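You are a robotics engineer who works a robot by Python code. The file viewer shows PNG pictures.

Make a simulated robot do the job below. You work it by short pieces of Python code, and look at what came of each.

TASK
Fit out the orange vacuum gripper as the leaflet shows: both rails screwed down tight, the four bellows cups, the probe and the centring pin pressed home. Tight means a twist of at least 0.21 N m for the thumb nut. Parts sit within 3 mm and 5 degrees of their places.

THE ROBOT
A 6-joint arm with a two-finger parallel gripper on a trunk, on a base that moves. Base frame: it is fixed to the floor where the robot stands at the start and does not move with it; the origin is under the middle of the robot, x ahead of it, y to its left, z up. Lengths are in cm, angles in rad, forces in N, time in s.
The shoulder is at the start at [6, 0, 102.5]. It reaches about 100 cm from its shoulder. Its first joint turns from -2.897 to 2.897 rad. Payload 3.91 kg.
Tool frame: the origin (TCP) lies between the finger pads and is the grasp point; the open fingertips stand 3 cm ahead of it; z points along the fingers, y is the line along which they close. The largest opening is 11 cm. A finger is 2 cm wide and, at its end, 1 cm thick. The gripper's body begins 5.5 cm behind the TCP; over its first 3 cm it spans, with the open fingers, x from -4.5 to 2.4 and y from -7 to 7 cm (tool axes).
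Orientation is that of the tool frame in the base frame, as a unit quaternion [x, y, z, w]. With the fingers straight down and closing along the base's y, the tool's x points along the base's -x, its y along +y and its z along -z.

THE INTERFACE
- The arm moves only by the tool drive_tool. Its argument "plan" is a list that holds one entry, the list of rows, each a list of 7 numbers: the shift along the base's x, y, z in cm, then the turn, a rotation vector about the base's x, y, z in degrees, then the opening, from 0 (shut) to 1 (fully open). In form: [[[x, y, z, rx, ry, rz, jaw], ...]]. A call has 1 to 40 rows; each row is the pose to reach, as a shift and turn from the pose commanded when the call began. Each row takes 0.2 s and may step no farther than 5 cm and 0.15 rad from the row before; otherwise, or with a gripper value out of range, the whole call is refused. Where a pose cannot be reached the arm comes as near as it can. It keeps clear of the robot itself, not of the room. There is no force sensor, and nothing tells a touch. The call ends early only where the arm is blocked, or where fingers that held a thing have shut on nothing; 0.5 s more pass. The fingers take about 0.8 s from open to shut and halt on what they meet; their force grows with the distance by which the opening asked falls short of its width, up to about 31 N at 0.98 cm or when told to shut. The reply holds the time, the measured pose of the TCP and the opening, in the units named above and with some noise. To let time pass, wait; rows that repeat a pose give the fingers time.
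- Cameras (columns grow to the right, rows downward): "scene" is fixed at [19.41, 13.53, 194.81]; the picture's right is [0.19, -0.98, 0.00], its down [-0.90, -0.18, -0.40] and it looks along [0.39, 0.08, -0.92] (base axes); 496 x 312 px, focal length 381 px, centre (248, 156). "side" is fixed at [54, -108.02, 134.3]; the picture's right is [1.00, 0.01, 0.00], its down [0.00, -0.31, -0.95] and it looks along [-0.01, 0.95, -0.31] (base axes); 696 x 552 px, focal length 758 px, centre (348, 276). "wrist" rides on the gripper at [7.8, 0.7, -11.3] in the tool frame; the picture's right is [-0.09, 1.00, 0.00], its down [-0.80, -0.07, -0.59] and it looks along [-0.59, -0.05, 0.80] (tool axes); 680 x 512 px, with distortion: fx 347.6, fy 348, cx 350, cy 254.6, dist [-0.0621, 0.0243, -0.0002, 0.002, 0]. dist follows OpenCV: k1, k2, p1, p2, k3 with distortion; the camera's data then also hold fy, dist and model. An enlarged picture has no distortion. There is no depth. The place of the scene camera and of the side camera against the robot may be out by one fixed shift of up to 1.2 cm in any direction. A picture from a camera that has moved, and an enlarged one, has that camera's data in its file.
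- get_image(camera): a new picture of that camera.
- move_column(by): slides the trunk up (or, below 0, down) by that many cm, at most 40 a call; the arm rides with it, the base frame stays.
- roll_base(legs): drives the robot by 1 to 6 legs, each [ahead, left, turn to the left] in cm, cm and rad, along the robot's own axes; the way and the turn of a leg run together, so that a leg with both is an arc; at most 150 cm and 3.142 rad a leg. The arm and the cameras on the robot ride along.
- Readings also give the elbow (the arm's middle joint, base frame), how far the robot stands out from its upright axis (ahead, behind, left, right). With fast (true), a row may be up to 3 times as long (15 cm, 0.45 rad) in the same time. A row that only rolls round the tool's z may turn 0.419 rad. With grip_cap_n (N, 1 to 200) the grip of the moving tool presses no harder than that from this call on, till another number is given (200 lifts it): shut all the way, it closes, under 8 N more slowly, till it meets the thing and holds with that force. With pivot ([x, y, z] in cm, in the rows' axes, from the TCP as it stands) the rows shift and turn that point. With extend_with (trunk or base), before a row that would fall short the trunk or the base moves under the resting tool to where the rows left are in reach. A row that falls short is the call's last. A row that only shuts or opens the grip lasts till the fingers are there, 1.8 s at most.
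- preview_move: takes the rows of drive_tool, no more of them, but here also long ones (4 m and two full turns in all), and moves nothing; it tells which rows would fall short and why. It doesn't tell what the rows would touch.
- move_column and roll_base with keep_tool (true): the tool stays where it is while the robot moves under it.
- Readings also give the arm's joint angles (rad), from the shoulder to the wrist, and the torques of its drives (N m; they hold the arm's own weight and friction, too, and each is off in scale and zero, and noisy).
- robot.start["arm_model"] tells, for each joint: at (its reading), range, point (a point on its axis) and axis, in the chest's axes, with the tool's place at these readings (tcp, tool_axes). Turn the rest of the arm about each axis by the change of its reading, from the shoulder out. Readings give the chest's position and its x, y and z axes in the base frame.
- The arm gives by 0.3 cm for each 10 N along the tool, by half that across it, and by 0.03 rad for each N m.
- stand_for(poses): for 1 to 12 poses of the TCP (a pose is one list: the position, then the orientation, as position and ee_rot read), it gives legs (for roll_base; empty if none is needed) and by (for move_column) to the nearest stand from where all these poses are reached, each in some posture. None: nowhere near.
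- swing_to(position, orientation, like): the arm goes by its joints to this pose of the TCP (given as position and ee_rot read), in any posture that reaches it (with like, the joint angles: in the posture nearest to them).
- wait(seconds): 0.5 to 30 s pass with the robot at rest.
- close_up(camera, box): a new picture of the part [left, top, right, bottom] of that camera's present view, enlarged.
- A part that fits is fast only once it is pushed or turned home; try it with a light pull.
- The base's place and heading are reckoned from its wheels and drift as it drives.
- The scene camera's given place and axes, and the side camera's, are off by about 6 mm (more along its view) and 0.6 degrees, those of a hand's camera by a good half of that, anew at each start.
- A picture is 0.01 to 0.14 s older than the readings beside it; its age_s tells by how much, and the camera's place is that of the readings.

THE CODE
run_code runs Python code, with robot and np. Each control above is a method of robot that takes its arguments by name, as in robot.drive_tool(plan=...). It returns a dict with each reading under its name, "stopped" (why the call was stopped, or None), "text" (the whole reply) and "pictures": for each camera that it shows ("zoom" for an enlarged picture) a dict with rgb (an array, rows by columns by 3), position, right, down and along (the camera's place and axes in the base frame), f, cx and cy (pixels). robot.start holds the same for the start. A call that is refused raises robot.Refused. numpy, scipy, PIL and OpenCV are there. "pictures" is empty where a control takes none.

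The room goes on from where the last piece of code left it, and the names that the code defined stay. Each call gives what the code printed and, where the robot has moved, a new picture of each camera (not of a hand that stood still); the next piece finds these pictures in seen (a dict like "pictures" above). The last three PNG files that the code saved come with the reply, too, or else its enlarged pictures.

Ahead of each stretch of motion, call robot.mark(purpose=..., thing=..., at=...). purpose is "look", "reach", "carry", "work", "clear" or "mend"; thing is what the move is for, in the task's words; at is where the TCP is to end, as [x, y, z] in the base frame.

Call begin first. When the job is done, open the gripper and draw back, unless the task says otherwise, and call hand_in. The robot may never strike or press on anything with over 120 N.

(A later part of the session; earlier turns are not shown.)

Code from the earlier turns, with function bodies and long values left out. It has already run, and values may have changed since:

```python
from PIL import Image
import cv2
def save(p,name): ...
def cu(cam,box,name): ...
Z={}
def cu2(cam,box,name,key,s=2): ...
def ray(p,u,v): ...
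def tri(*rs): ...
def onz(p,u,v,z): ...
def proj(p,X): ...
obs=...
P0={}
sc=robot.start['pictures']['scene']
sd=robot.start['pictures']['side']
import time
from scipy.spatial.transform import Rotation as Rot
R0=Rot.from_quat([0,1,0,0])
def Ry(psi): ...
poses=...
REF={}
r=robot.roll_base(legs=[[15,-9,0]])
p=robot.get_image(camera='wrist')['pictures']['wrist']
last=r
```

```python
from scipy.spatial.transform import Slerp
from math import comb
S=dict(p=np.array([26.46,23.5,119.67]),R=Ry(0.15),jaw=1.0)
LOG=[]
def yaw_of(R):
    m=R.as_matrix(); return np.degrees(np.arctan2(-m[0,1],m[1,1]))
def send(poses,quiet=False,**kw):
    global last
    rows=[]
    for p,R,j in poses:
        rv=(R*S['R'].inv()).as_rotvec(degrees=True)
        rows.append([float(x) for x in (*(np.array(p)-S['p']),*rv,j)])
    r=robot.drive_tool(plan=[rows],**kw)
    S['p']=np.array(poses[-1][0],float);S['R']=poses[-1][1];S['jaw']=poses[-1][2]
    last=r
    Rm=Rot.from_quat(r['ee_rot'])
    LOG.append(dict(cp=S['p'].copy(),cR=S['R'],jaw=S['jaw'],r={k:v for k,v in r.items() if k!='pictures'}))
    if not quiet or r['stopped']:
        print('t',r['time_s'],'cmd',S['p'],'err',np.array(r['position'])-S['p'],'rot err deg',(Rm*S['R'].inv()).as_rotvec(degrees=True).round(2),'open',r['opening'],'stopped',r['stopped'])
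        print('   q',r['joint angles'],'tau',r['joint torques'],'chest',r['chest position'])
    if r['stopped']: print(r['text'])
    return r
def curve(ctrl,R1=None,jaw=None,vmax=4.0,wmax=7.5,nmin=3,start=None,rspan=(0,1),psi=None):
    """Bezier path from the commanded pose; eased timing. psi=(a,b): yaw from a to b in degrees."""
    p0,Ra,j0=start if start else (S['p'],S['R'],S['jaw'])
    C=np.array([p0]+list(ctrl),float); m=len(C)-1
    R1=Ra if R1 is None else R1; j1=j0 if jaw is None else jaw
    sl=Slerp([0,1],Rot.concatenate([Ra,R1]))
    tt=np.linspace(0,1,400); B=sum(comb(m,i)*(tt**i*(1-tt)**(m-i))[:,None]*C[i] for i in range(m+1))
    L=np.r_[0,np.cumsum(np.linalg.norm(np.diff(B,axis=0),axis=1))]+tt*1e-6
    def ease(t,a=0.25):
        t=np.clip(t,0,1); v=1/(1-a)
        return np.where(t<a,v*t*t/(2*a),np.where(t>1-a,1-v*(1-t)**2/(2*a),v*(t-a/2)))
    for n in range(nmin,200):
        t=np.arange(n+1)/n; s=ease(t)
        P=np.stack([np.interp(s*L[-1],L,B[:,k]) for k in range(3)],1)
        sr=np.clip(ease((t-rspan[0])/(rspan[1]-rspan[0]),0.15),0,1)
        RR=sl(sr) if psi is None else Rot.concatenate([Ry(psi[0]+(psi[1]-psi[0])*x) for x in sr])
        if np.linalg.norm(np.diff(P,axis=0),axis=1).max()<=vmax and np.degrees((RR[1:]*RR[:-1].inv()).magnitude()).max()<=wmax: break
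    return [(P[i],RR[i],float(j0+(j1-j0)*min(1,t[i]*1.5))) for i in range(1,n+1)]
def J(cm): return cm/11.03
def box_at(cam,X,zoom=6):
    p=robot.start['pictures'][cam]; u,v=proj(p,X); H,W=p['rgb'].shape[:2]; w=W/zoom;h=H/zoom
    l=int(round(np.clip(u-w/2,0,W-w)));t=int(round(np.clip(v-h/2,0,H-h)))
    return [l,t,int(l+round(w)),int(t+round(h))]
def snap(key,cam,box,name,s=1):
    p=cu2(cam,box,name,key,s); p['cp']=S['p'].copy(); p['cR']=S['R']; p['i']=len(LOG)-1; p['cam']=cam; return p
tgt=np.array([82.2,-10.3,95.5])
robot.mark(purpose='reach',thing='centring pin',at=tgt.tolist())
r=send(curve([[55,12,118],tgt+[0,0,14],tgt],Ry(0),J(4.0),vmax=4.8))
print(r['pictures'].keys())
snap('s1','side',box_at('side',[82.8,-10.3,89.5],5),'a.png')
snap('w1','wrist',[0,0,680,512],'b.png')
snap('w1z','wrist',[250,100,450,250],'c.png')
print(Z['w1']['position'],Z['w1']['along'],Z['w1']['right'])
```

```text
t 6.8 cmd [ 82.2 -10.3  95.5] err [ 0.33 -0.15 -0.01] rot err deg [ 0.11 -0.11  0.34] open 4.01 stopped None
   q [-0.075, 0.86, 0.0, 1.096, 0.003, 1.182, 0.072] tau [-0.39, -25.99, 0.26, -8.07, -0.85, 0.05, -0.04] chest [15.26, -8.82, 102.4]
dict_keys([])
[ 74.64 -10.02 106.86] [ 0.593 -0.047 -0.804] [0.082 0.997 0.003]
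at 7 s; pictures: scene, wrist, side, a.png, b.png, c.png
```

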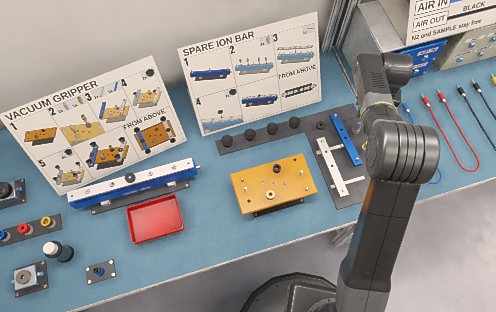

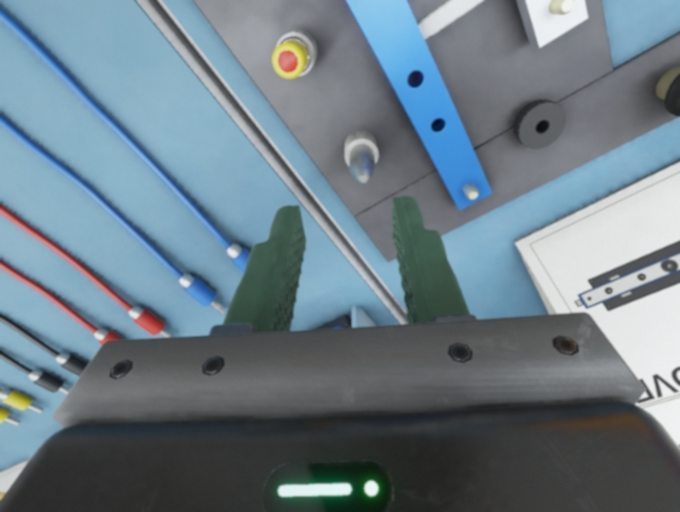

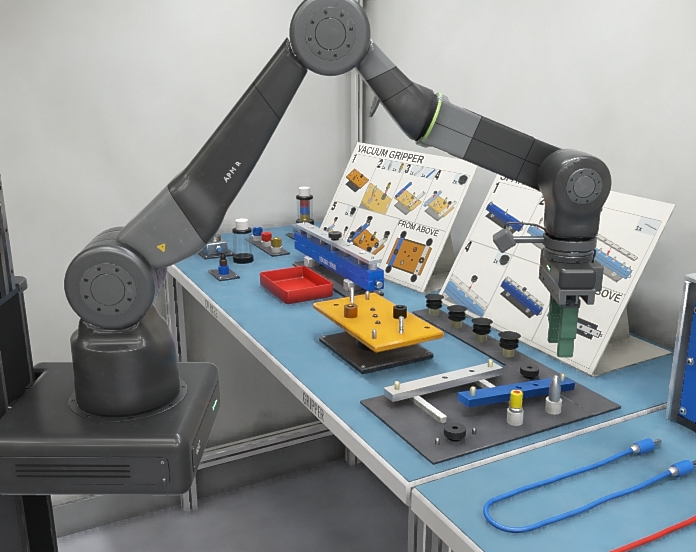

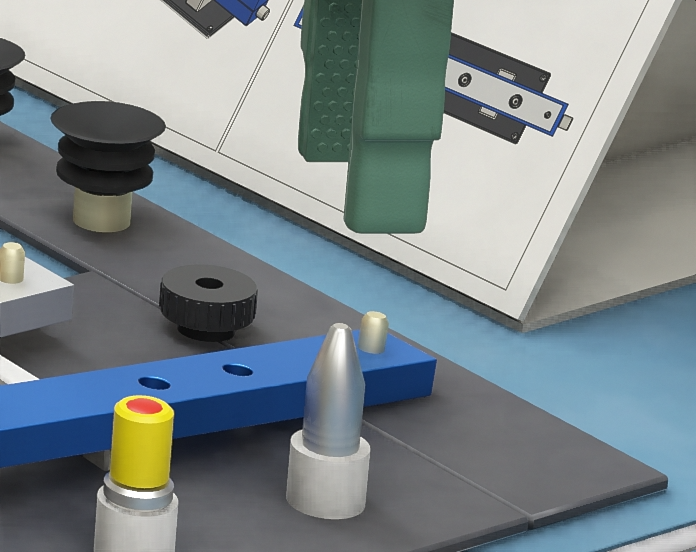

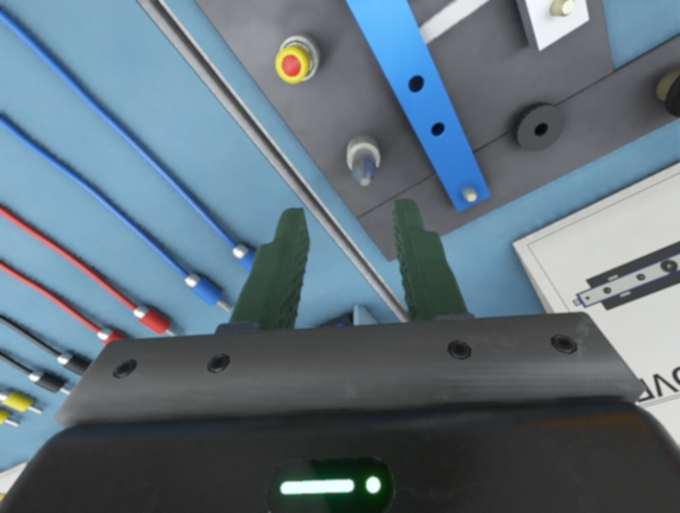

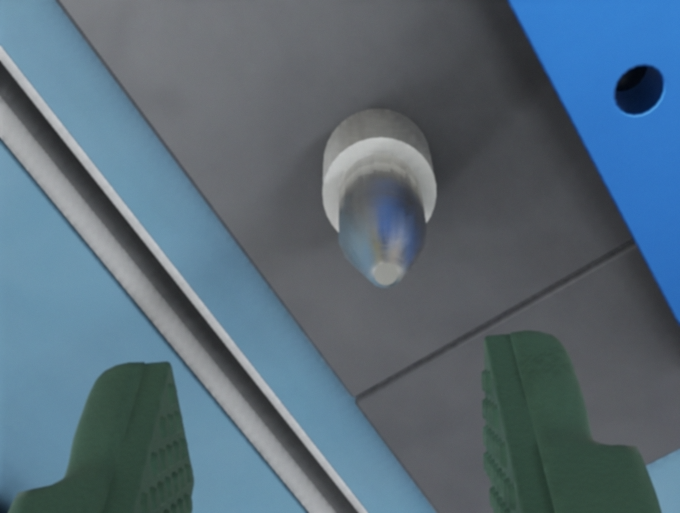

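```python
snap('w1a','wrist',[260,0,460,150],'a.png')
snap('w1b','wrist',[400,0,680,210],'b.png')
snap('s1b','side',box_at('side',[83.2,-10.3,92.5],6),'c.png')
for k in ['w1a','w1b','w1z']: print({kk:v for kk,v in Z[k].items() if kk in('f','cx','cy','position')},Z[k]['rgb'].shape)
```

```text
{'position': array([ 74.64, -10.02, 106.86]), 'f': 1134.7, 'cx': 308.1, 'cy': 856.0} (513, 680, 3)
{'position': array([ 74.64, -10.02, 106.86]), 'f': 811.9, 'cx': -117.1, 'cy': 615.9} (513, 680, 3)
{'position': array([ 74.64, -10.02, 106.86]), 'f': 1163.6, 'cx': 341.1, 'cy': 527.1} (513, 680, 3)
at 7 s; pictures: a.png, b.png, c.png
```

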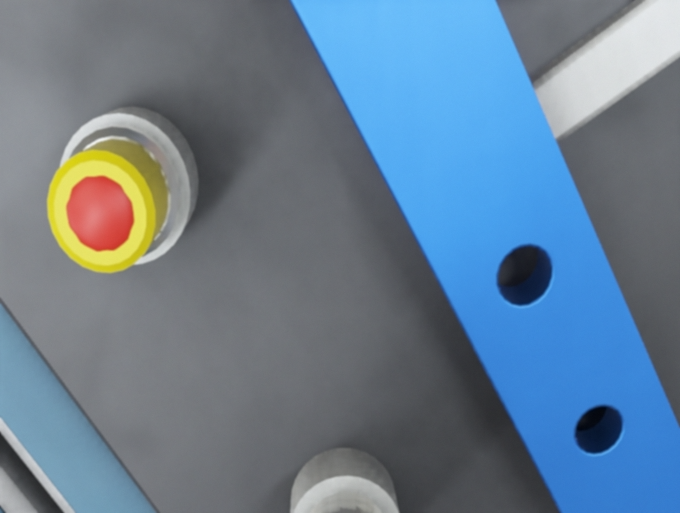

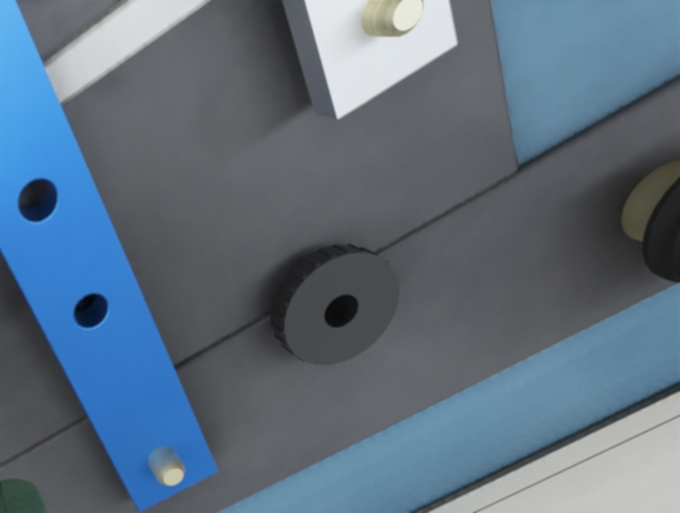

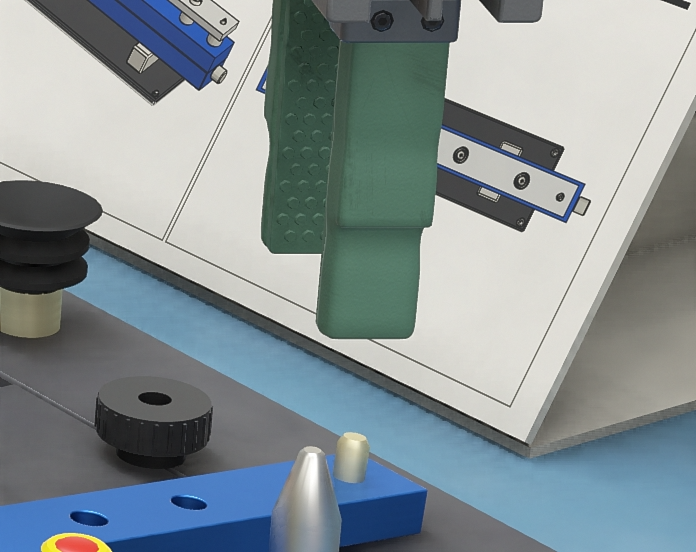

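```python
from scipy.optimize import least_squares
def axes(p): 
    M=np.stack([p['right'],p['down'],p['along']],1); U,_,V=np.linalg.svd(M); return U@V
# nominal hand-eye
HE_R=axes(dict(right=[-0.0875,0.9962,0],down=[-0.8015,-0.0704,-0.5938],along=[-0.5915,-0.052,0.8046])); HE_t=np.array([7.8,0.68,-11.3])
FR={}   # frames: tool pose priors
def addframe(name,wkey):
    p=Z[wkey]; Rt=axes(p)@HE_R.T; FR[name]=(np.array(p['position'])-Rt@HE_t,Rot.from_matrix(Rt))
addframe('f0','w0'); addframe('f1','w1')
print(FR['f0'][0],FR['f1'][0])
OB=[]  # (pic, frame, point, u, v, sigma px); point is a name or ('tool', fn)
for k,v in obs.items():
    for n,u,w in v: OB.append((n,None,k,u,w,1.2))
for i,(s,d) in enumerate([((127,377),(113,97)),((365.5,311.5),(245,165)),((600.5,246.5),(390,239)),((832,182),(549,321))]):
    OB+= [('sc_cups',None,'cup%d'%i,*s,1.5),('sd_cups',None,'cup%d'%i,*d,1.5)]
OB+=[('w1z','f1','pin',386.5,273,1.2),('w1a','f1','probe',100,213,1.2),('w1a','f1','bC',524.5,275,1.2),('w1a','f1','bD',598.5,429.5,1.2),
     ('w1b','f1','nutB',341,311,1),('w1b','f1','bPfar',173.5,476,1),('w1b','f1','wPfar',407,14,1.2)]
OB+=[('w1z','f1',(1,-2.005),169,362,1.5),('w1z','f1',(1,2.005),485,336,1.5),('w0','f0',(1,-5.515),142,135,1.2),('w0','f0',(1,5.515),536,102,1.2),
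     ('s1b','f1',(1,2.005),271,253,2),('sd_hand','f0',(1,5.515),365.5,493,1.5),('sd_hand','f0',(-1,5.515),412,492.5,1.5)]
SAMEZ=[['studL_top','studR_top'],['dowelL_top','dowelR_top'],['bushBr','bushBk'],['dotL','dotR'],['wC','wD'],['wPnear','wPfar'],['cup0','cup1','cup2','cup3'],['park1','park2']]
FSIG={'f0':(0.4,0.3)}
def camof(n):
    p=Z[n]
    if abs(p['position'][2]-194.81)<.01: return 'scene'
    if abs(p['position'][1]+108.02)<.01: return 'side'
    return 'wrist'
BA={}
def campose(n,fr,B=None):
    B=B or BA; p=Z[n]; c=camof(n)
    if c=='wrist':
        t,R=B['fr'][fr]; R=R.as_matrix(); pos=t+R@B['het']; M=R@B['heR']
    else:
        d=B[c]; pos=np.array(p['position'])+d[:3]+B['shift']; M=Rot.from_rotvec(d[3:],degrees=True).as_matrix()@axes(p)
    q=dict(p); q.update(position=pos,right=M[:,0],down=M[:,1],along=M[:,2]); return q
def solve(verbose=True):
    names=sorted({o[2] for o in OB if isinstance(o[2],str)}); frs=list(FR)
    def unpack(x):
        B=dict(scene=x[0:6],side=x[6:12],shift=x[12:15],het=HE_t+x[15:18],heR=Rot.from_rotvec(x[18:21],degrees=True).as_matrix()@HE_R,w=0.97+x[21],gap=x[22])
        i=23;B['fr']={}
        for f in frs: B['fr'][f]=(FR[f][0]+x[i:i+3],Rot.from_rotvec(x[i+3:i+6],degrees=True)*FR[f][1]); i+=6
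        B['P']={n:P0[n]+x[i+3*k:i+3*k+3] for k,n in enumerate(names)}
        return B
    def res(x,det=False):
        B=unpack(x); out=[]; cache={}
        for n,fr,pt,u,v,s in OB:
            if (n,fr) not in cache: cache[n,fr]=campose(n,fr,B)
            if isinstance(pt,str): X=B['P'][pt]
            else:
                t,R=B['fr'][fr]; X=t+R.apply([pt[0]*B['w'],pt[1]+np.sign(pt[1])*B['gap'],3])
            out.append((proj(cache[n,fr],X)-[u,v])/s)
        if det: return out
        out+=[x[0:3]/.6,x[3:6]/.5,x[6:9]/.6,x[9:12]/.5,x[12:15]/.8,x[15:18]/.3,x[18:21]/.3,x[21:22]/.04,x[22:23]/.05]
        i=23
        for f in frs:
            a,b=FSIG.get(f,(0.1,0.15)); out+=[x[i:i+3]/a,x[i+3:i+6]/b]; i+=6
        for g in SAMEZ:
            z=np.array([B['P'][n][2] for n in g]); out.append((z-z.mean())/.01)
        out.append(x[i:]/20)
        return np.concatenate(out)
    x0=np.zeros(23+6*len(frs)+3*len(names))
    s=least_squares(res,x0,method='lm'); BA.clear(); BA.update(unpack(s.x))
    d=res(s.x,True)
    if verbose:
        print('cost',s.cost,'scene',BA['scene'],'side',BA['side'],'shift',BA['shift'],'he',s.x[15:23])
        for o,e in zip(OB,d):
            if np.abs(e).max()>1.5: print('  big',o,e)
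solve()
for k,v in BA['P'].items(): print(k,v)
for k,(t,R) in BA['fr'].items(): print(k,t,(R*R0.inv()).as_rotvec(degrees=True))
```

```text
[ 11.454  32.296 119.715] [ 82.462 -10.627  95.571]
cost 9.355254867471055 scene [ 0.127  0.099 -0.154  0.261  0.093  0.105] side [-0.155 -0.28  -0.063  0.478  0.007  0.105] shift [-0.05  -0.321 -0.386] he [ 0.339  0.147  0.491 -0.091  0.14   0.147 -0.003  0.087]
bC [78.155 -6.351 84.645]
bD [80.974 -4.836 84.358]
bPfar [85.691 -2.274 84.98 ]
bPnear [ 70.732 -10.307  86.514]
bushBk [61.643 13.452 90.04 ]
bushBr [53.213 13.907 90.04 ]
cup0 [69.338 30.361 86.167]
cup1 [72.881 23.727 86.167]
cup2 [76.439 17.103 86.167]
cup3 [79.996 10.484 86.167]
dotL [50.569 19.682 88.26 ]
dotR [65.857  8.581 88.261]
dowelL_top [56.215 22.715 89.766]
dowelR_top [57.002  3.796 89.767]
nutA [ 67.327 -17.686  84.121]
nutB [81.619  1.871 84.149]
park1 [ 70.164 -16.346  83.331]
park2 [ 64.847 -19.188  83.331]
pin [82.511 -9.73  88.059]
probe [ 76.333 -13.054  87.169]
studL_top [53.394 21.18  90.96 ]
studR_top [61.428  6.182 90.962]
wC [67.627 -3.194 84.744]
wD [72.043 -0.823 84.744]
wPfar [75.125  0.851 85.834]
wPnear [60.108 -7.196 85.835]
f0 [ 11.508  32.313 119.745] [-0.1   -0.034 -0.031]
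f1 [ 82.46  -10.624  95.575] [ 0.153 -0.095  0.325]
at 7 s; pictures: none, as the robot has not moved
```

```python
def rebase(fr):
    t,R=BA['fr'][fr]; print('rebase by',t-S['p']); S['p']=t.copy()
rebase('f1')
pin=BA['P']['pin'].copy()
tgt=np.array([pin[0],pin[1],87.75])
robot.mark(purpose='reach',thing='centring pin',at=tgt.tolist())
r=send(curve([tgt+[0,0,5],tgt],None,J(3.0),vmax=2.0))
def look(tag,X=None,wbox=(270,130,430,250),zoom=6):
    X=S['p']+[0.3,-0.5,-3.5] if X is None else X
    snap('s'+tag,'side',box_at('side',X,zoom),'a.png')
    snap('w'+tag,'wrist',list(wbox),'b.png')
    p=Z['w'+tag]; Rt=axes(p)@HE_R.T; t=np.array(p['position'])-Rt@HE_t
    print('cam-derived tcp',t,'diff',t-S['p'],'rot',(Rot.from_matrix(Rt)*S['R'].inv()).as_rotvec(degrees=True))
look('2')
```

```text
rebase by [ 0.26  -0.324  0.075]
t 8.6 cmd [82.511 -9.73  87.75 ] err [-0.021  0.35  -0.13 ] rot err deg [ 0.23  0.23 -0.23] open 2.89 stopped None
   q [-0.094, 0.965, 0.0, 1.147, 0.003, 1.031, 0.099] tau [0.39, -26.46, 0.17, -7.73, -0.75, 0.03, -0.11] chest [15.27, -8.81, 102.4]
cam-derived tcp [82.365 -9.373 87.559] diff [-0.146  0.357 -0.191] rot [ 0.17   0.215 -0.198]
at 9 s; pictures: scene, wrist, side, a.png, b.png
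```

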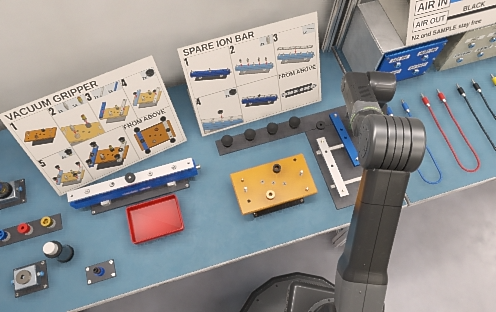

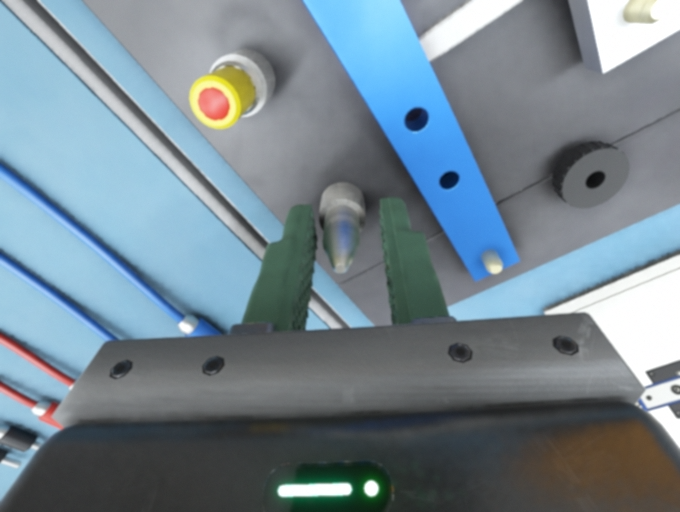

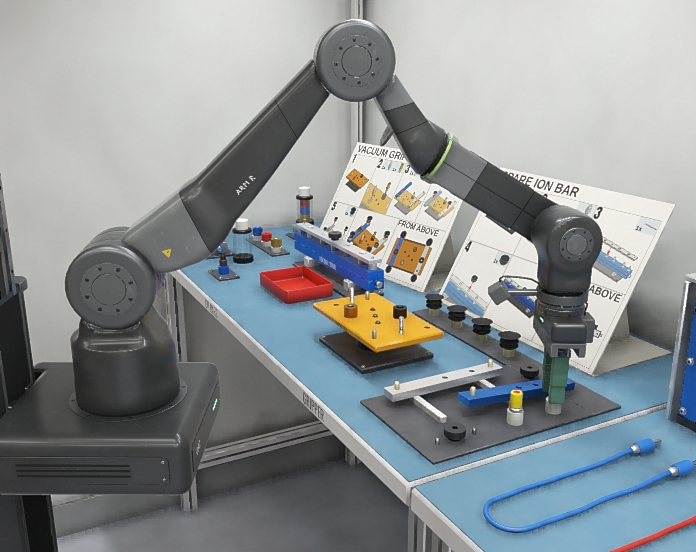

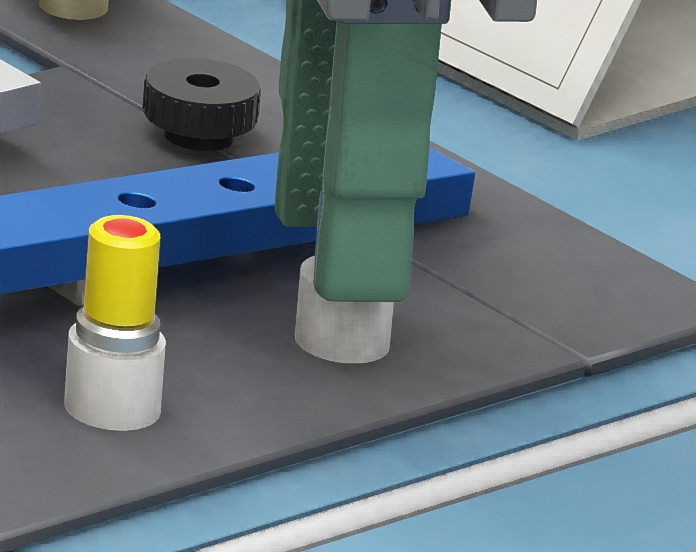

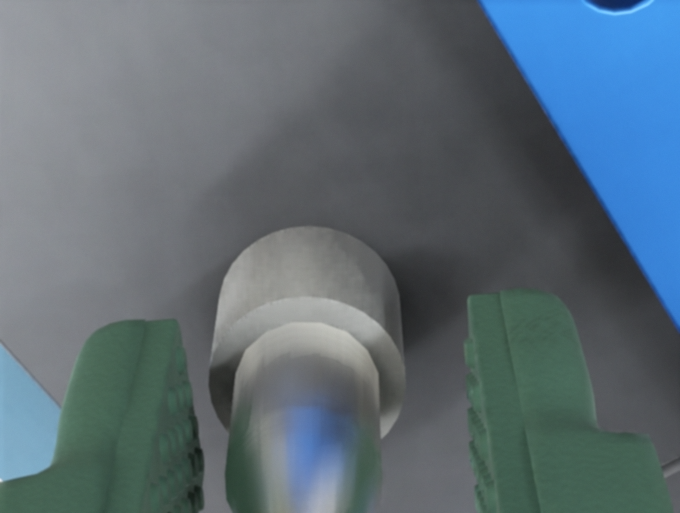

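```python
from scipy.ndimage import map_coordinates, gaussian_filter
def circ(C,r,n=(0,0,1),N=72,arc=(0,360)):
    n=np.array(n,float);n/=np.linalg.norm(n); a=np.array([1,0,0.])-n[0]*n;a/=np.linalg.norm(a); b=np.cross(n,a)
    th=np.radians(np.linspace(arc[0],arc[1],N,endpoint=False))
    return np.array(C)+r*(np.cos(th)[:,None]*a+np.sin(th)[:,None]*b), -np.sin(th)[:,None]*a+np.cos(th)[:,None]*b
def fitcirc(p,C,r,n=(0,0,1),search=20,arc=(0,360),sign=0,scale=True):
    """returns the pixel of the circle's centre, radius ratio, rms"""
    im=gaussian_filter(p['rgb'].astype(float),(1.0,1.0,0))
    X,T=circ(C,r,n,arc=arc); U=proj(p,X); c=proj(p,C); t=proj(p,X+1e-3*T)-U; t/=np.linalg.norm(t,axis=1)[:,None]
    Nn=np.stack([t[:,1],-t[:,0]],1); Nn*=np.sign(((U-c)*Nn).sum(1))[:,None]
    def grad(Q):
        a=Q+Nn*0.75;b=Q-Nn*0.75
        g=np.stack([map_coordinates(im[...,k],[a[...,1]-.5,a[...,0]-.5],order=1,mode='nearest')-map_coordinates(im[...,k],[b[...,1]-.5,b[...,0]-.5],order=1,mode='nearest') for k in range(3)],-1)
        return np.linalg.norm(g,axis=-1) if sign==0 else np.maximum(0,sign*g.sum(-1))
    g=np.arange(-search,search+1,1.0); D=np.stack(np.meshgrid(g,g),-1).reshape(-1,2)
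    sc=np.sqrt(grad(U[None]+D[:,None])).mean(1); d=D[sc.argmax()]; s=0
    for it,w in enumerate((4,2.5)):
        V=U+d+s*(U-c); ks=np.arange(-w,w+.01,.25); G=grad(V[None]+ks[:,None,None]*Nn[None]); k=ks[G.argmax(0)]; W=np.sqrt(np.minimum(G.max(0),np.median(G.max(0)))+1e-6)
        A=np.c_[Nn,((U-c)*Nn).sum(1)*(1 if scale else 0)]; w2=W.copy()
        for _ in range(8):
            sol=np.linalg.lstsq(A*w2[:,None],k*w2,rcond=None)[0]; e=k-A@sol; w2=W/np.sqrt(1+(e/0.6)**2)
        d=d+sol[:2]; s+=sol[2]
    return c+d,1+s,float(np.median(np.abs(e))),U+d+s*(U-c)
WRAW=robot.start['pictures']['wrist']
def wcam(t,R,p):
    Rm=R.as_matrix(); M=Rm@BA['heR']; q=dict(p); q.update(position=t+Rm@BA['het'],right=M[:,0],down=M[:,1],along=M[:,2]); return q
def read_pose():
    p=robot.close_up(camera='wrist',box=[270,130,430,250])['pictures']['zoom']; Rt=axes(p)@HE_R.T
    return np.array(p['position'])-Rt@HE_t,Rot.from_matrix(Rt)
RAD={'bC':.47,'bD':.45,'wC':.47,'wD':.45,'nutA':.43,'nutB':.43,'probe':.5,'pin':.24,'bPfar':.28,'bPnear':.28,'wPfar':.28,'wPnear':.28,'dotL':.5,'dotR':.5,'bushBr':.54,'bushBk':.63,'studL_top':.3,'studR_top':.3,'dowelL_top':.24,'dowelR_top':.24}
NRM={}
def measure(fr,names,search_cm=0.45,out='c.png'):
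    t,R=read_pose(); FR[fr]=(t,R); tiles=[]; new=[]
    for nm in names:
        X=BA['P'][nm]; u,v=proj(wcam(t,R,WRAW),X)
        if not(5<u<675 and 5<v<330): print(nm,'out of view'); continue
        l=int(np.clip(u-80,0,520));tp=int(np.clip(v-60,0,392))
        key='w_%s_%s'%(fr,nm); Z[key]=dict(robot.close_up(camera='wrist',box=[l,tp,l+160,tp+120])['pictures']['zoom'])
        q=wcam(t,R,Z[key]); dist=(X-q['position'])@q['along']
        c,s,e,V=fitcirc(q,X,RAD[nm],NRM.get(nm,(0,0,1)),search=int(search_cm*q['f']/dist))
        print(nm,'px',c,'d',c-proj(q,X),'r %.3f'%(s*RAD[nm]),'e %.2f'%e)
        new.append((key,fr,nm,c[0],c[1],1.5))
        im=q['rgb'].copy()
        for a in V[::2]: cv2.circle(im,(int(a[0]),int(a[1])),1,(255,0,255),-1)
        im=cv2.copyMakeBorder(im,100,100,100,100,0); h=min(100,int(np.abs(V-c).max()*1.6)+10); x,y=int(c[0])+100,int(c[1])+100
        tiles.append(cv2.resize(im[max(0,y-h):y+h,max(0,x-h):x+h],(130,130)))
    OB[:]=[o for o in OB if not(o[1]==fr and o[0].startswith('w_'))]+new
    if tiles: Image.fromarray(np.hstack(tiles)).save(out)
def show(fr):
    t,R=BA['fr'][fr]; print(fr,t,'rot',(R*Ry(yaw_of(R)).inv()).as_rotvec(degrees=True)[:2],'yaw %.2f'%yaw_of(R),'| minus reading',t-FR[fr][0],(R*FR[fr][1].inv()).as_rotvec(degrees=True))
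ub=BA['P']['bPfar']-BA['P']['bPnear']; ub/=np.linalg.norm(ub); nb=np.array([0,0,1])-ub[2]*ub
for k in('bC','bD','bPfar','bPnear'): NRM[k]=nb
measure('f2',['probe','pin','bC','bD','bPfar','nutB','wPfar'])
OB+=[('w2','f2',(1,-1.445),177,319,2),('w2','f2',(1,1.445),468,295.5,2),('s2','f2',(1,1.445),284,226,2)]
solve(); show('f1'); show('f2'); print(BA['P']['pin'])
```

```text
probe px [362.213 257.855] d [16.046 -6.068] r 0.492 e 0.51
pin px [354.27  247.061] d [ 11.602 -10.183] r 0.227 e 0.91
bC px [347.25 256.29] d [ 7.006 -5.79 ] r 0.471 e 0.52
bD px [344.754 253.317] d [ 5.796 -7.725] r 0.446 e 0.30
bPfar px [340.544 253.332] d [ 3.666 -5.043] r 0.283 e 0.06
nutB px [342.733 254.61 ] d [ 2.97  -7.004] r 0.430 e 0.01
wPfar px [601.31   34.298] d [ 4.049 -4.621] r 0.280 e 0.29
cost 11.369751219917953 scene [ 0.092  0.187 -0.127  0.255  0.088  0.097] side [-0.147 -0.365 -0.075  0.472  0.021  0.098] shift [-0.098 -0.317 -0.36 ] he [ 0.339  0.15   0.482 -0.087  0.152  0.146 -0.003  0.092]
f1 [ 82.456 -10.579  95.526] rot [ 0.152 -0.084] yaw 0.33 | minus reading [-0.006  0.049 -0.045] [0.003 0.011 0.011]
f2 [82.372 -9.418 87.608] rot [0.175 0.206] yaw -0.21 | minus reading [ 0.007 -0.045  0.049] [ 0.005 -0.009 -0.007]
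[82.515 -9.675 87.984]
at 9 s; pictures: c.png
```

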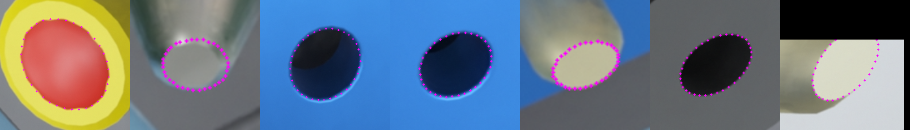

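```python
def rp(tag=''):
    t,R=read_pose(); print(tag,'pose',t,'minus cmd',t-S['p'],'rot',(R*S['R'].inv()).as_rotvec(degrees=True)); return t,R
p=S['p']+[0.12,-0.23,0.06]
robot.mark(purpose='reach',thing='centring pin',at=p.tolist())
r=send([(p,S['R'],J(2.3)),(p,S['R'],0.0)])
rp()
look('3')
```

```text
t 9.3 cmd [82.631 -9.96  87.81 ] err [-0.001  0.39  -0.17 ] rot err deg [ 0.23  0.34 -0.23] open 1.46 stopped None
   q [-0.089, 0.967, 0.0, 1.14, 0.003, 1.037, 0.094] tau [0.63, -26.74, 0.15, -7.09, -0.86, -0.05, -0.05] chest [15.27, -8.81, 102.4]
 pose [82.519 -9.626 87.752] minus cmd [-0.112  0.334 -0.058] rot [ 0.1    0.344 -0.263]
cam-derived tcp [82.519 -9.626 87.752] diff [-0.112  0.334 -0.058] rot [ 0.1    0.344 -0.263]
at 9 s; pictures: scene, wrist, side, a.png, b.png
```

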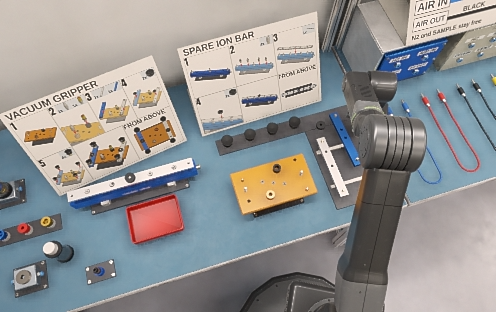

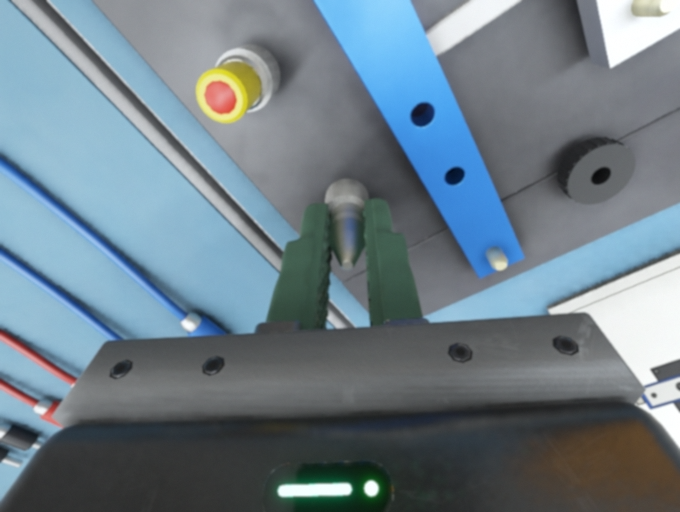

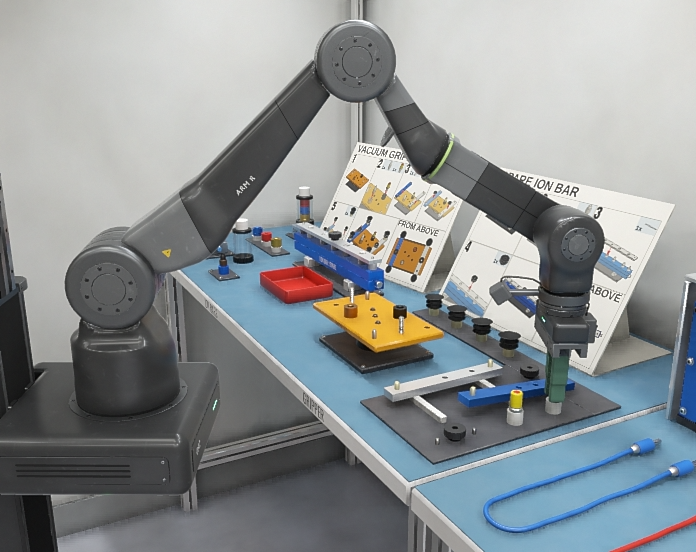

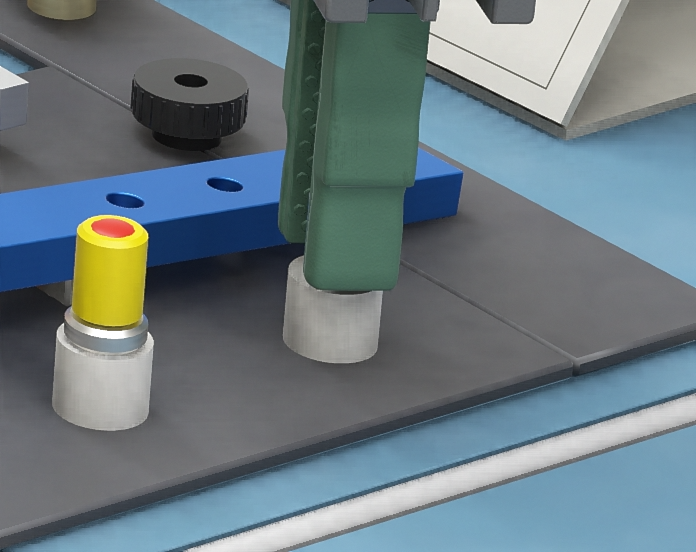

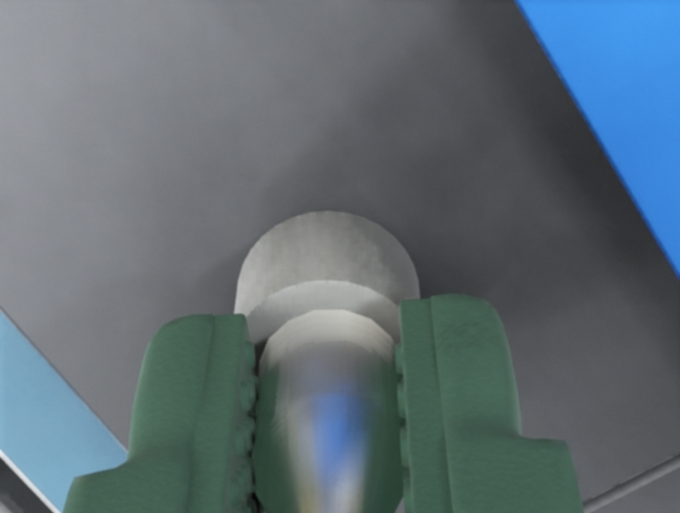

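```python
measure('f3',['probe','pin','bC','bD','bPfar','nutB'])
solve(); show('f3')
t,R=BA['fr']['f3']; pin_in=R.inv().apply(BA['P']['pin']-t); pin_ax=R.inv().apply([0,0,-1]); print('pin tip in tool',pin_in,pin_ax)
rebase('f3')
def path(pts,R1=None,jaw=None,vmax=4.5,wmax=7.5,acc=1.0,v0=0.5,v1=0.4,rspan=None,psi=None,jspan=(0,0.7)):
    """pts: list of segments, each a list of Bezier control points (after the running start). Trapezoid timing in cm per row."""
    cur=S['p'].copy(); B=[cur[None]]; segend=[]
    for seg in pts:
        C=np.array([cur]+list(seg),float); m=len(C)-1; tt=np.linspace(0,1,200)[1:]
        B.append(sum(comb(m,i)*(tt**i*(1-tt)**(m-i))[:,None]*C[i] for i in range(m+1))); cur=C[-1]
    B=np.vstack(B); L=np.r_[0,np.cumsum(np.linalg.norm(np.diff(B,axis=0),axis=1))]; T=L[-1]
    Ra=S['R']; R1=Ra if R1 is None else R1; j0=S['jaw']; j1=j0 if jaw is None else jaw
    a,b=(0,T) if rspan is None else (rspan[0],T-rspan[1])
    sl=Slerp([0,1],Rot.concatenate([Ra,R1]))
    for k in range(60):
        s=np.linspace(0,T,2000); v=np.minimum(vmax,np.minimum(np.sqrt(v0**2+2*acc*s),np.sqrt(v1**2+2*acc*0.6*(T-s))))
        tm=np.r_[0,np.cumsum(np.diff(s)/(0.5*(v[1:]+v[:-1])))]; n=max(1,int(np.ceil(tm[-1]))); ss=np.interp(np.arange(n+1)/n*tm[-1],tm,s)
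        P=np.stack([np.interp(ss,L,B[:,k]) for k in range(3)],1)
        ta,tb=np.interp([a,b],s,tm)/tm[-1]; x=np.clip((np.arange(n+1)/n-ta)/(tb-ta),0,1); e=0.12; vv=1/(1-e)
        sr=np.where(x<e,vv*x*x/(2*e),np.where(x>1-e,1-vv*(1-x)**2/(2*e),vv*(x-e/2))).clip(0,1)
        if psi is None: RR=sl(sr)
        else:
            ra=Ry(psi[0]).inv()*Ra; rb=Ry(psi[1]).inv()*R1; s2=Slerp([0,1],Rot.concatenate([ra,rb]))
            RR=Rot.concatenate([Ry(psi[0]+(psi[1]-psi[0])*y)*s2(y) for y in sr])
        if np.degrees((RR[1:]*RR[:-1].inv()).magnitude()).max()<=wmax: break
        vmax*=0.93
    fj=np.clip((np.arange(n+1)/n-jspan[0])/(jspan[1]-jspan[0]),0,1)
    return [(P[i],RR[i],float(j0+(j1-j0)*fj[i])) for i in range(1,n+1)]
UP=np.array([0,0,1.])
bb=BA['P']['bushBr']; tgt=np.array([bb[0],bb[1],96.0]); p=S['p'].copy()
rows=path([[p+2.5*UP],[p+13*UP,tgt+9*UP,tgt]])
print(len(rows))
robot.mark(purpose='carry',thing='centring pin',at=[float(bb[0]),float(bb[1]),93.5])
r=send(rows)
look('4',X=P0['bushBr']+[0,0,2])
measure('f4',['bushBr','bushBk','dotL','studL_top','dowelL_top','studR_top','dowelR_top','dotR'],search_cm=0.6)
```

```text
probe px [348.187 264.401] d [0.742 1.459] r 0.501 e 0.45
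pin px [347.41  266.286] d [2.683 9.052] r 0.236 e 0.63
bC px [342.973 265.753] d [5.195 1.916] r 0.476 e 0.51
bD px [341.987 265.911] d [4.807 2.453] r 0.449 e 0.26
bPfar px [340.305 260.899] d [4.125 4.756] r 0.284 e 0.19
nutB px [346.374 263.013] d [7.106 2.481] r 0.433 e 0.23
cost 13.32998018263385 scene [ 0.093  0.197 -0.141  0.236  0.085  0.095] side [-0.143 -0.358 -0.056  0.468  0.021  0.102] shift [-0.088 -0.286 -0.35 ] he [ 0.336  0.138  0.492 -0.126  0.147  0.13  -0.003  0.09 ]
f3 [82.519 -9.645 87.685] rot [0.151 0.32 ] yaw -0.24 | minus reading [ 0.    -0.02  -0.067] [ 0.051 -0.024  0.023]
pin tip in tool [ 0.006 -0.022 -0.343] [-0.006 -0.003  1.   ]
rebase by [-0.112  0.315 -0.125]
16
t 13.5 cmd [53.182 13.991 96.   ] err [-0.012  0.029  0.04 ] rot err deg [-0.11  0.    0.23] open 1.46 stopped None
   q [-0.784, 0.452, 0.0, 1.813, 0.0, 0.876, 0.782] tau [0.57, -14.59, 0.2, -6.51, -0.68, -0.08, -0.07] chest [15.42, -8.74, 102.55]
cam-derived tcp [53.185 14.057 95.878] diff [ 0.003  0.067 -0.122] rot [-0.071  0.091  0.303]
bushBr px [342.5   256.604] d [-1.324 -5.072] r 0.518 e 1.21
bushBk px [340.705 252.517] d [-0.964 -4.67 ] r 0.606 e 0.02
dotL px [329.278 264.922] d [-5.912  3.737] r 0.493 e 0.23
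studL_top px [330.774 263.512] d [-5.303  1.966] r 0.300 e 0.03
dowelL_top px [332.507 261.609] d [-5.668  1.013] r 0.223 e 0.02
studR_top px [350.308 254.604] d [2.352 0.002] r 0.302 e 0.22
dowelR_top px [355.443 260.94 ] d [5.645 1.97 ] r 0.222 e 0.05
dotR out of view
at 14 s; pictures: scene, wrist, side, a.png, b.png, c.png
```

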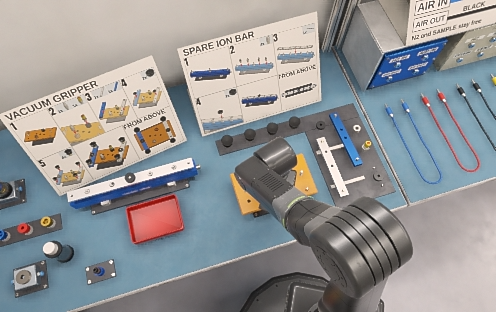

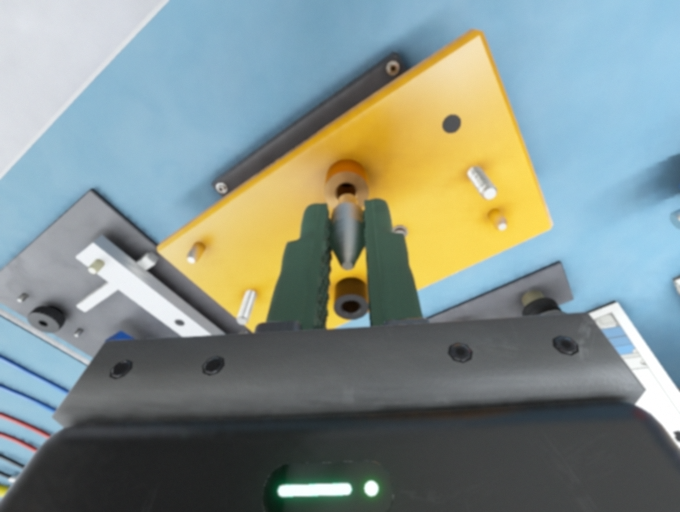

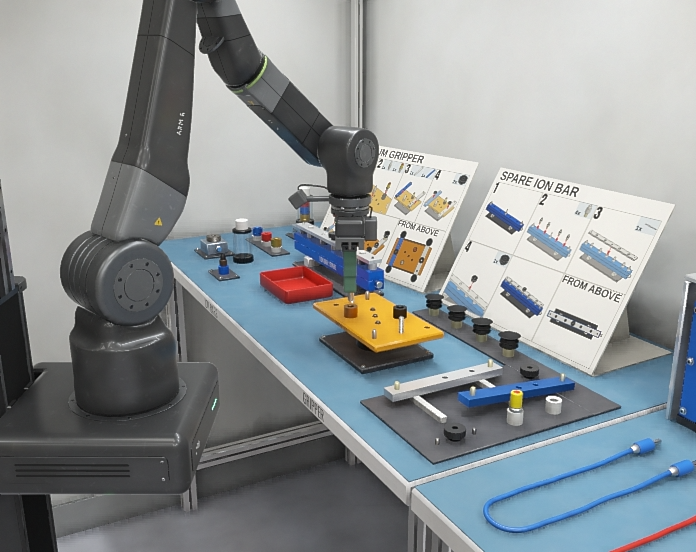

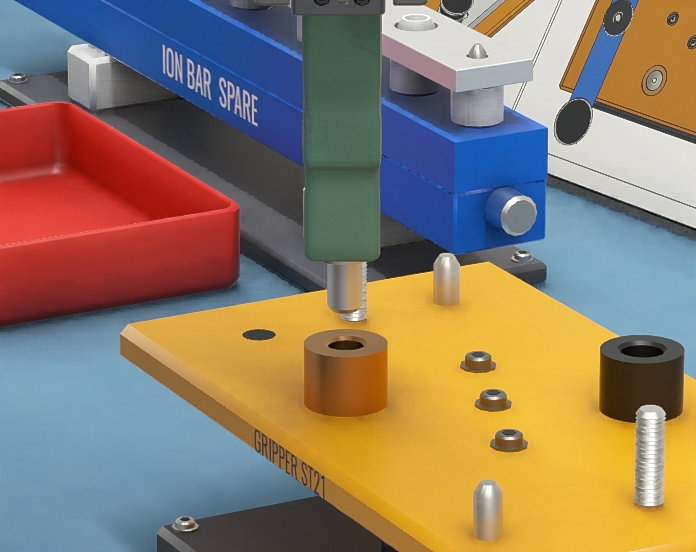

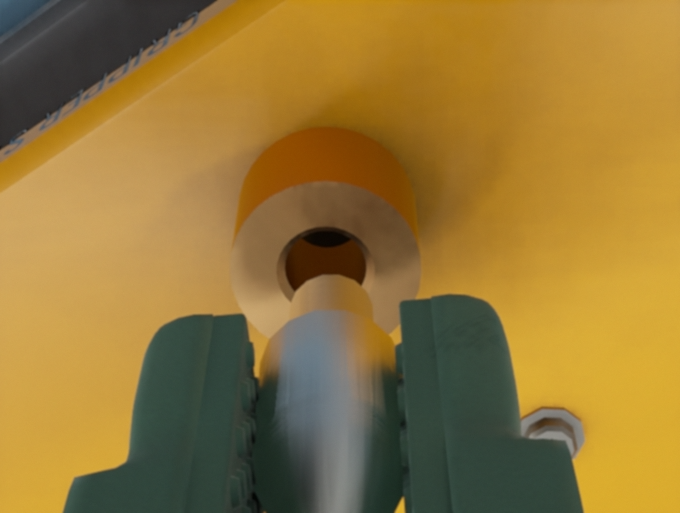

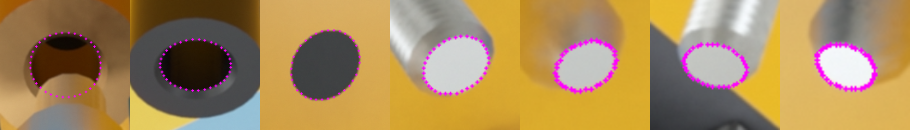

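```python
solve(); show('f4')
for k in ['bushBr','bushBk','studL_top','studR_top','dowelL_top','dowelR_top','dotL']: print(k,BA['P'][k])
t,R=BA['fr']['f4']
shank=t+R.apply(pin_in+pin_ax*5.2); print('shank end',shank)
def overlay(key,fr,items,name,crop=None,s=1):
    q=campose(key,fr); im=cv2.resize(q['rgb'],None,fx=s,fy=s,interpolation=cv2.INTER_CUBIC)
    for it in items:
        C,r,col=it[:3]; X,_=circ(C,r,it[3] if len(it)>3 else (0,0,1),N=40)
        for a in proj(q,X)*s: cv2.circle(im,(int(round((a[0]-.5)*16)),int(round((a[1]-.5)*16))),12,col,-1,cv2.LINE_AA,4)
    if crop: im=im[crop[1]*s:crop[3]*s,crop[0]*s:crop[2]*s]
    if name: Image.fromarray(im).save(name)
    return im
MG=(255,0,255);GR=(0,255,0)
bb=BA['P']['bushBr']
items=[(shank,.49,GR),(t+R.apply(pin_in+pin_ax*3.8),.8,GR),(bb+[0,0,.08],1.2,MG),(bb+[0,0,-1.72],1.2,MG)]
a=overlay('w4','f4',items,None,(220,110,440,360),2); b=overlay('s4','f4',items,None,(270,190,430,440),2)
Image.fromarray(np.hstack([a,b])).save('a.png')
```

```text
cost 18.311758597853327 scene [ 0.074  0.226 -0.287  0.156  0.031  0.078] side [-0.113 -0.327  0.027  0.441  0.012  0.112] shift [-0.069 -0.179 -0.462] he [ 0.331  0.148  0.499 -0.098  0.15   0.157 -0.003  0.089]
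f4 [53.164 14.057 95.937] rot [-0.049  0.101] yaw 0.27 | minus reading [-0.022 -0.001  0.059] [ 0.021  0.01  -0.038]
bushBr [53.175 13.974 89.943]
bushBk [61.634 13.51  89.944]
studL_top [53.406 21.235 90.911]
studR_top [61.439  6.249 90.913]
dowelL_top [56.23  22.759 89.711]
dowelR_top [57.027  3.883 89.71 ]
dotL [50.584 19.726 88.198]
shank end [53.179 14.017 91.08 ]
at 14 s; pictures: a.png
```

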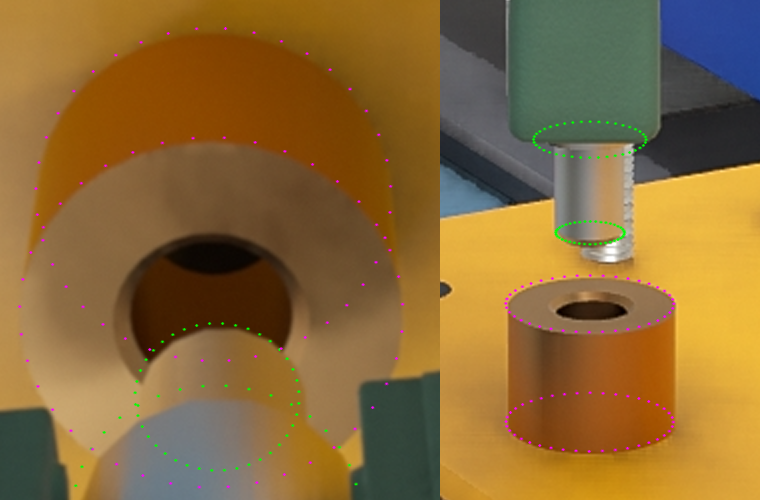

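```python
AM=robot.start['arm_model']
def fk(q):
    Rm=np.eye(3);t=np.zeros(3);ax=[];pt=[]
    for i in range(7):
        a=Rm@np.array(AM['axis'][i]);p=Rm@np.array(AM['point'][i])+t;ax.append(a);pt.append(p)
        Q=Rot.from_rotvec(a*(q[i]-AM['at'][i])).as_matrix(); Rm=Q@Rm; t=Q@(t-p)+p
    tcp=Rm@np.array(AM['tcp'])+t
    Jm=np.array([np.r_[np.cross(a,tcp-p)/100,a] for a,p in zip(ax,pt)]).T
    return tcp,Jm
def force(r,r0):
    tcp,Jm=fk(r['joint angles']); d=np.array(r['joint torques'])-np.array(r0['joint torques']); idx=[0,1,3,4,5]; w=np.array([.3,.3,.5,1,1])
    return -np.linalg.lstsq(Jm[:3,idx].T*w[:,None],d[idx]*w,rcond=None)[0]
rebase('f4'); r_free=last
p=S['p']+[0,-0.04,0]
robot.mark(purpose='work',thing='centring pin',at=(p-2.55*UP).tolist())
r=send([(p-d*UP,S['R'],0) for d in (0.4,0.8,1.1,1.4,1.75,2.1,2.4,2.6)])
print('F',force(r,r_free))
look('5',X=P0['bushBr']+[0,0,2])
measure('f5',['dotL','studL_top','dowelL_top','dowelR_top'])
solve(False); show('f5')
```

```text
rebase by [-0.018  0.066 -0.063]
t 15.4 cmd [53.164 14.017 93.337] err [ 0.046 -0.067  0.463] rot err deg [-0.11  0.11  0.23] open 1.46 stopped None
   q [-0.78, 0.497, 0.0, 1.833, 0.003, 0.812, 0.775] tau [0.89, -11.63, 0.16, -4.42, -0.65, -0.21, -0.07] chest [15.16, -8.81, 102.5]
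F [-1.354  1.207  8.388]
cam-derived tcp [53.258 13.844 93.719] diff [ 0.094 -0.172  0.382] rot [0.072 0.076 0.294]
dotL px [322.541 271.606] d [-14.21    7.407] r 0.492 e 0.24
studL_top px [322.256 265.702] d [-15.59    4.973] r 0.299 e 0.22
dowelL_top px [322.683 264.43 ] d [-13.502   3.781] r 0.222 e 0.02
dowelR_top px [346.323 257.323] d [-2.573  2.744] r 0.222 e 0.10
f5 [53.199 13.914 93.771] rot [0.077 0.089] yaw 0.27 | minus reading [-0.059  0.069  0.052] [ 0.005  0.012 -0.019]
at 15 s; pictures: scene, wrist, side, a.png, b.png, c.png
```

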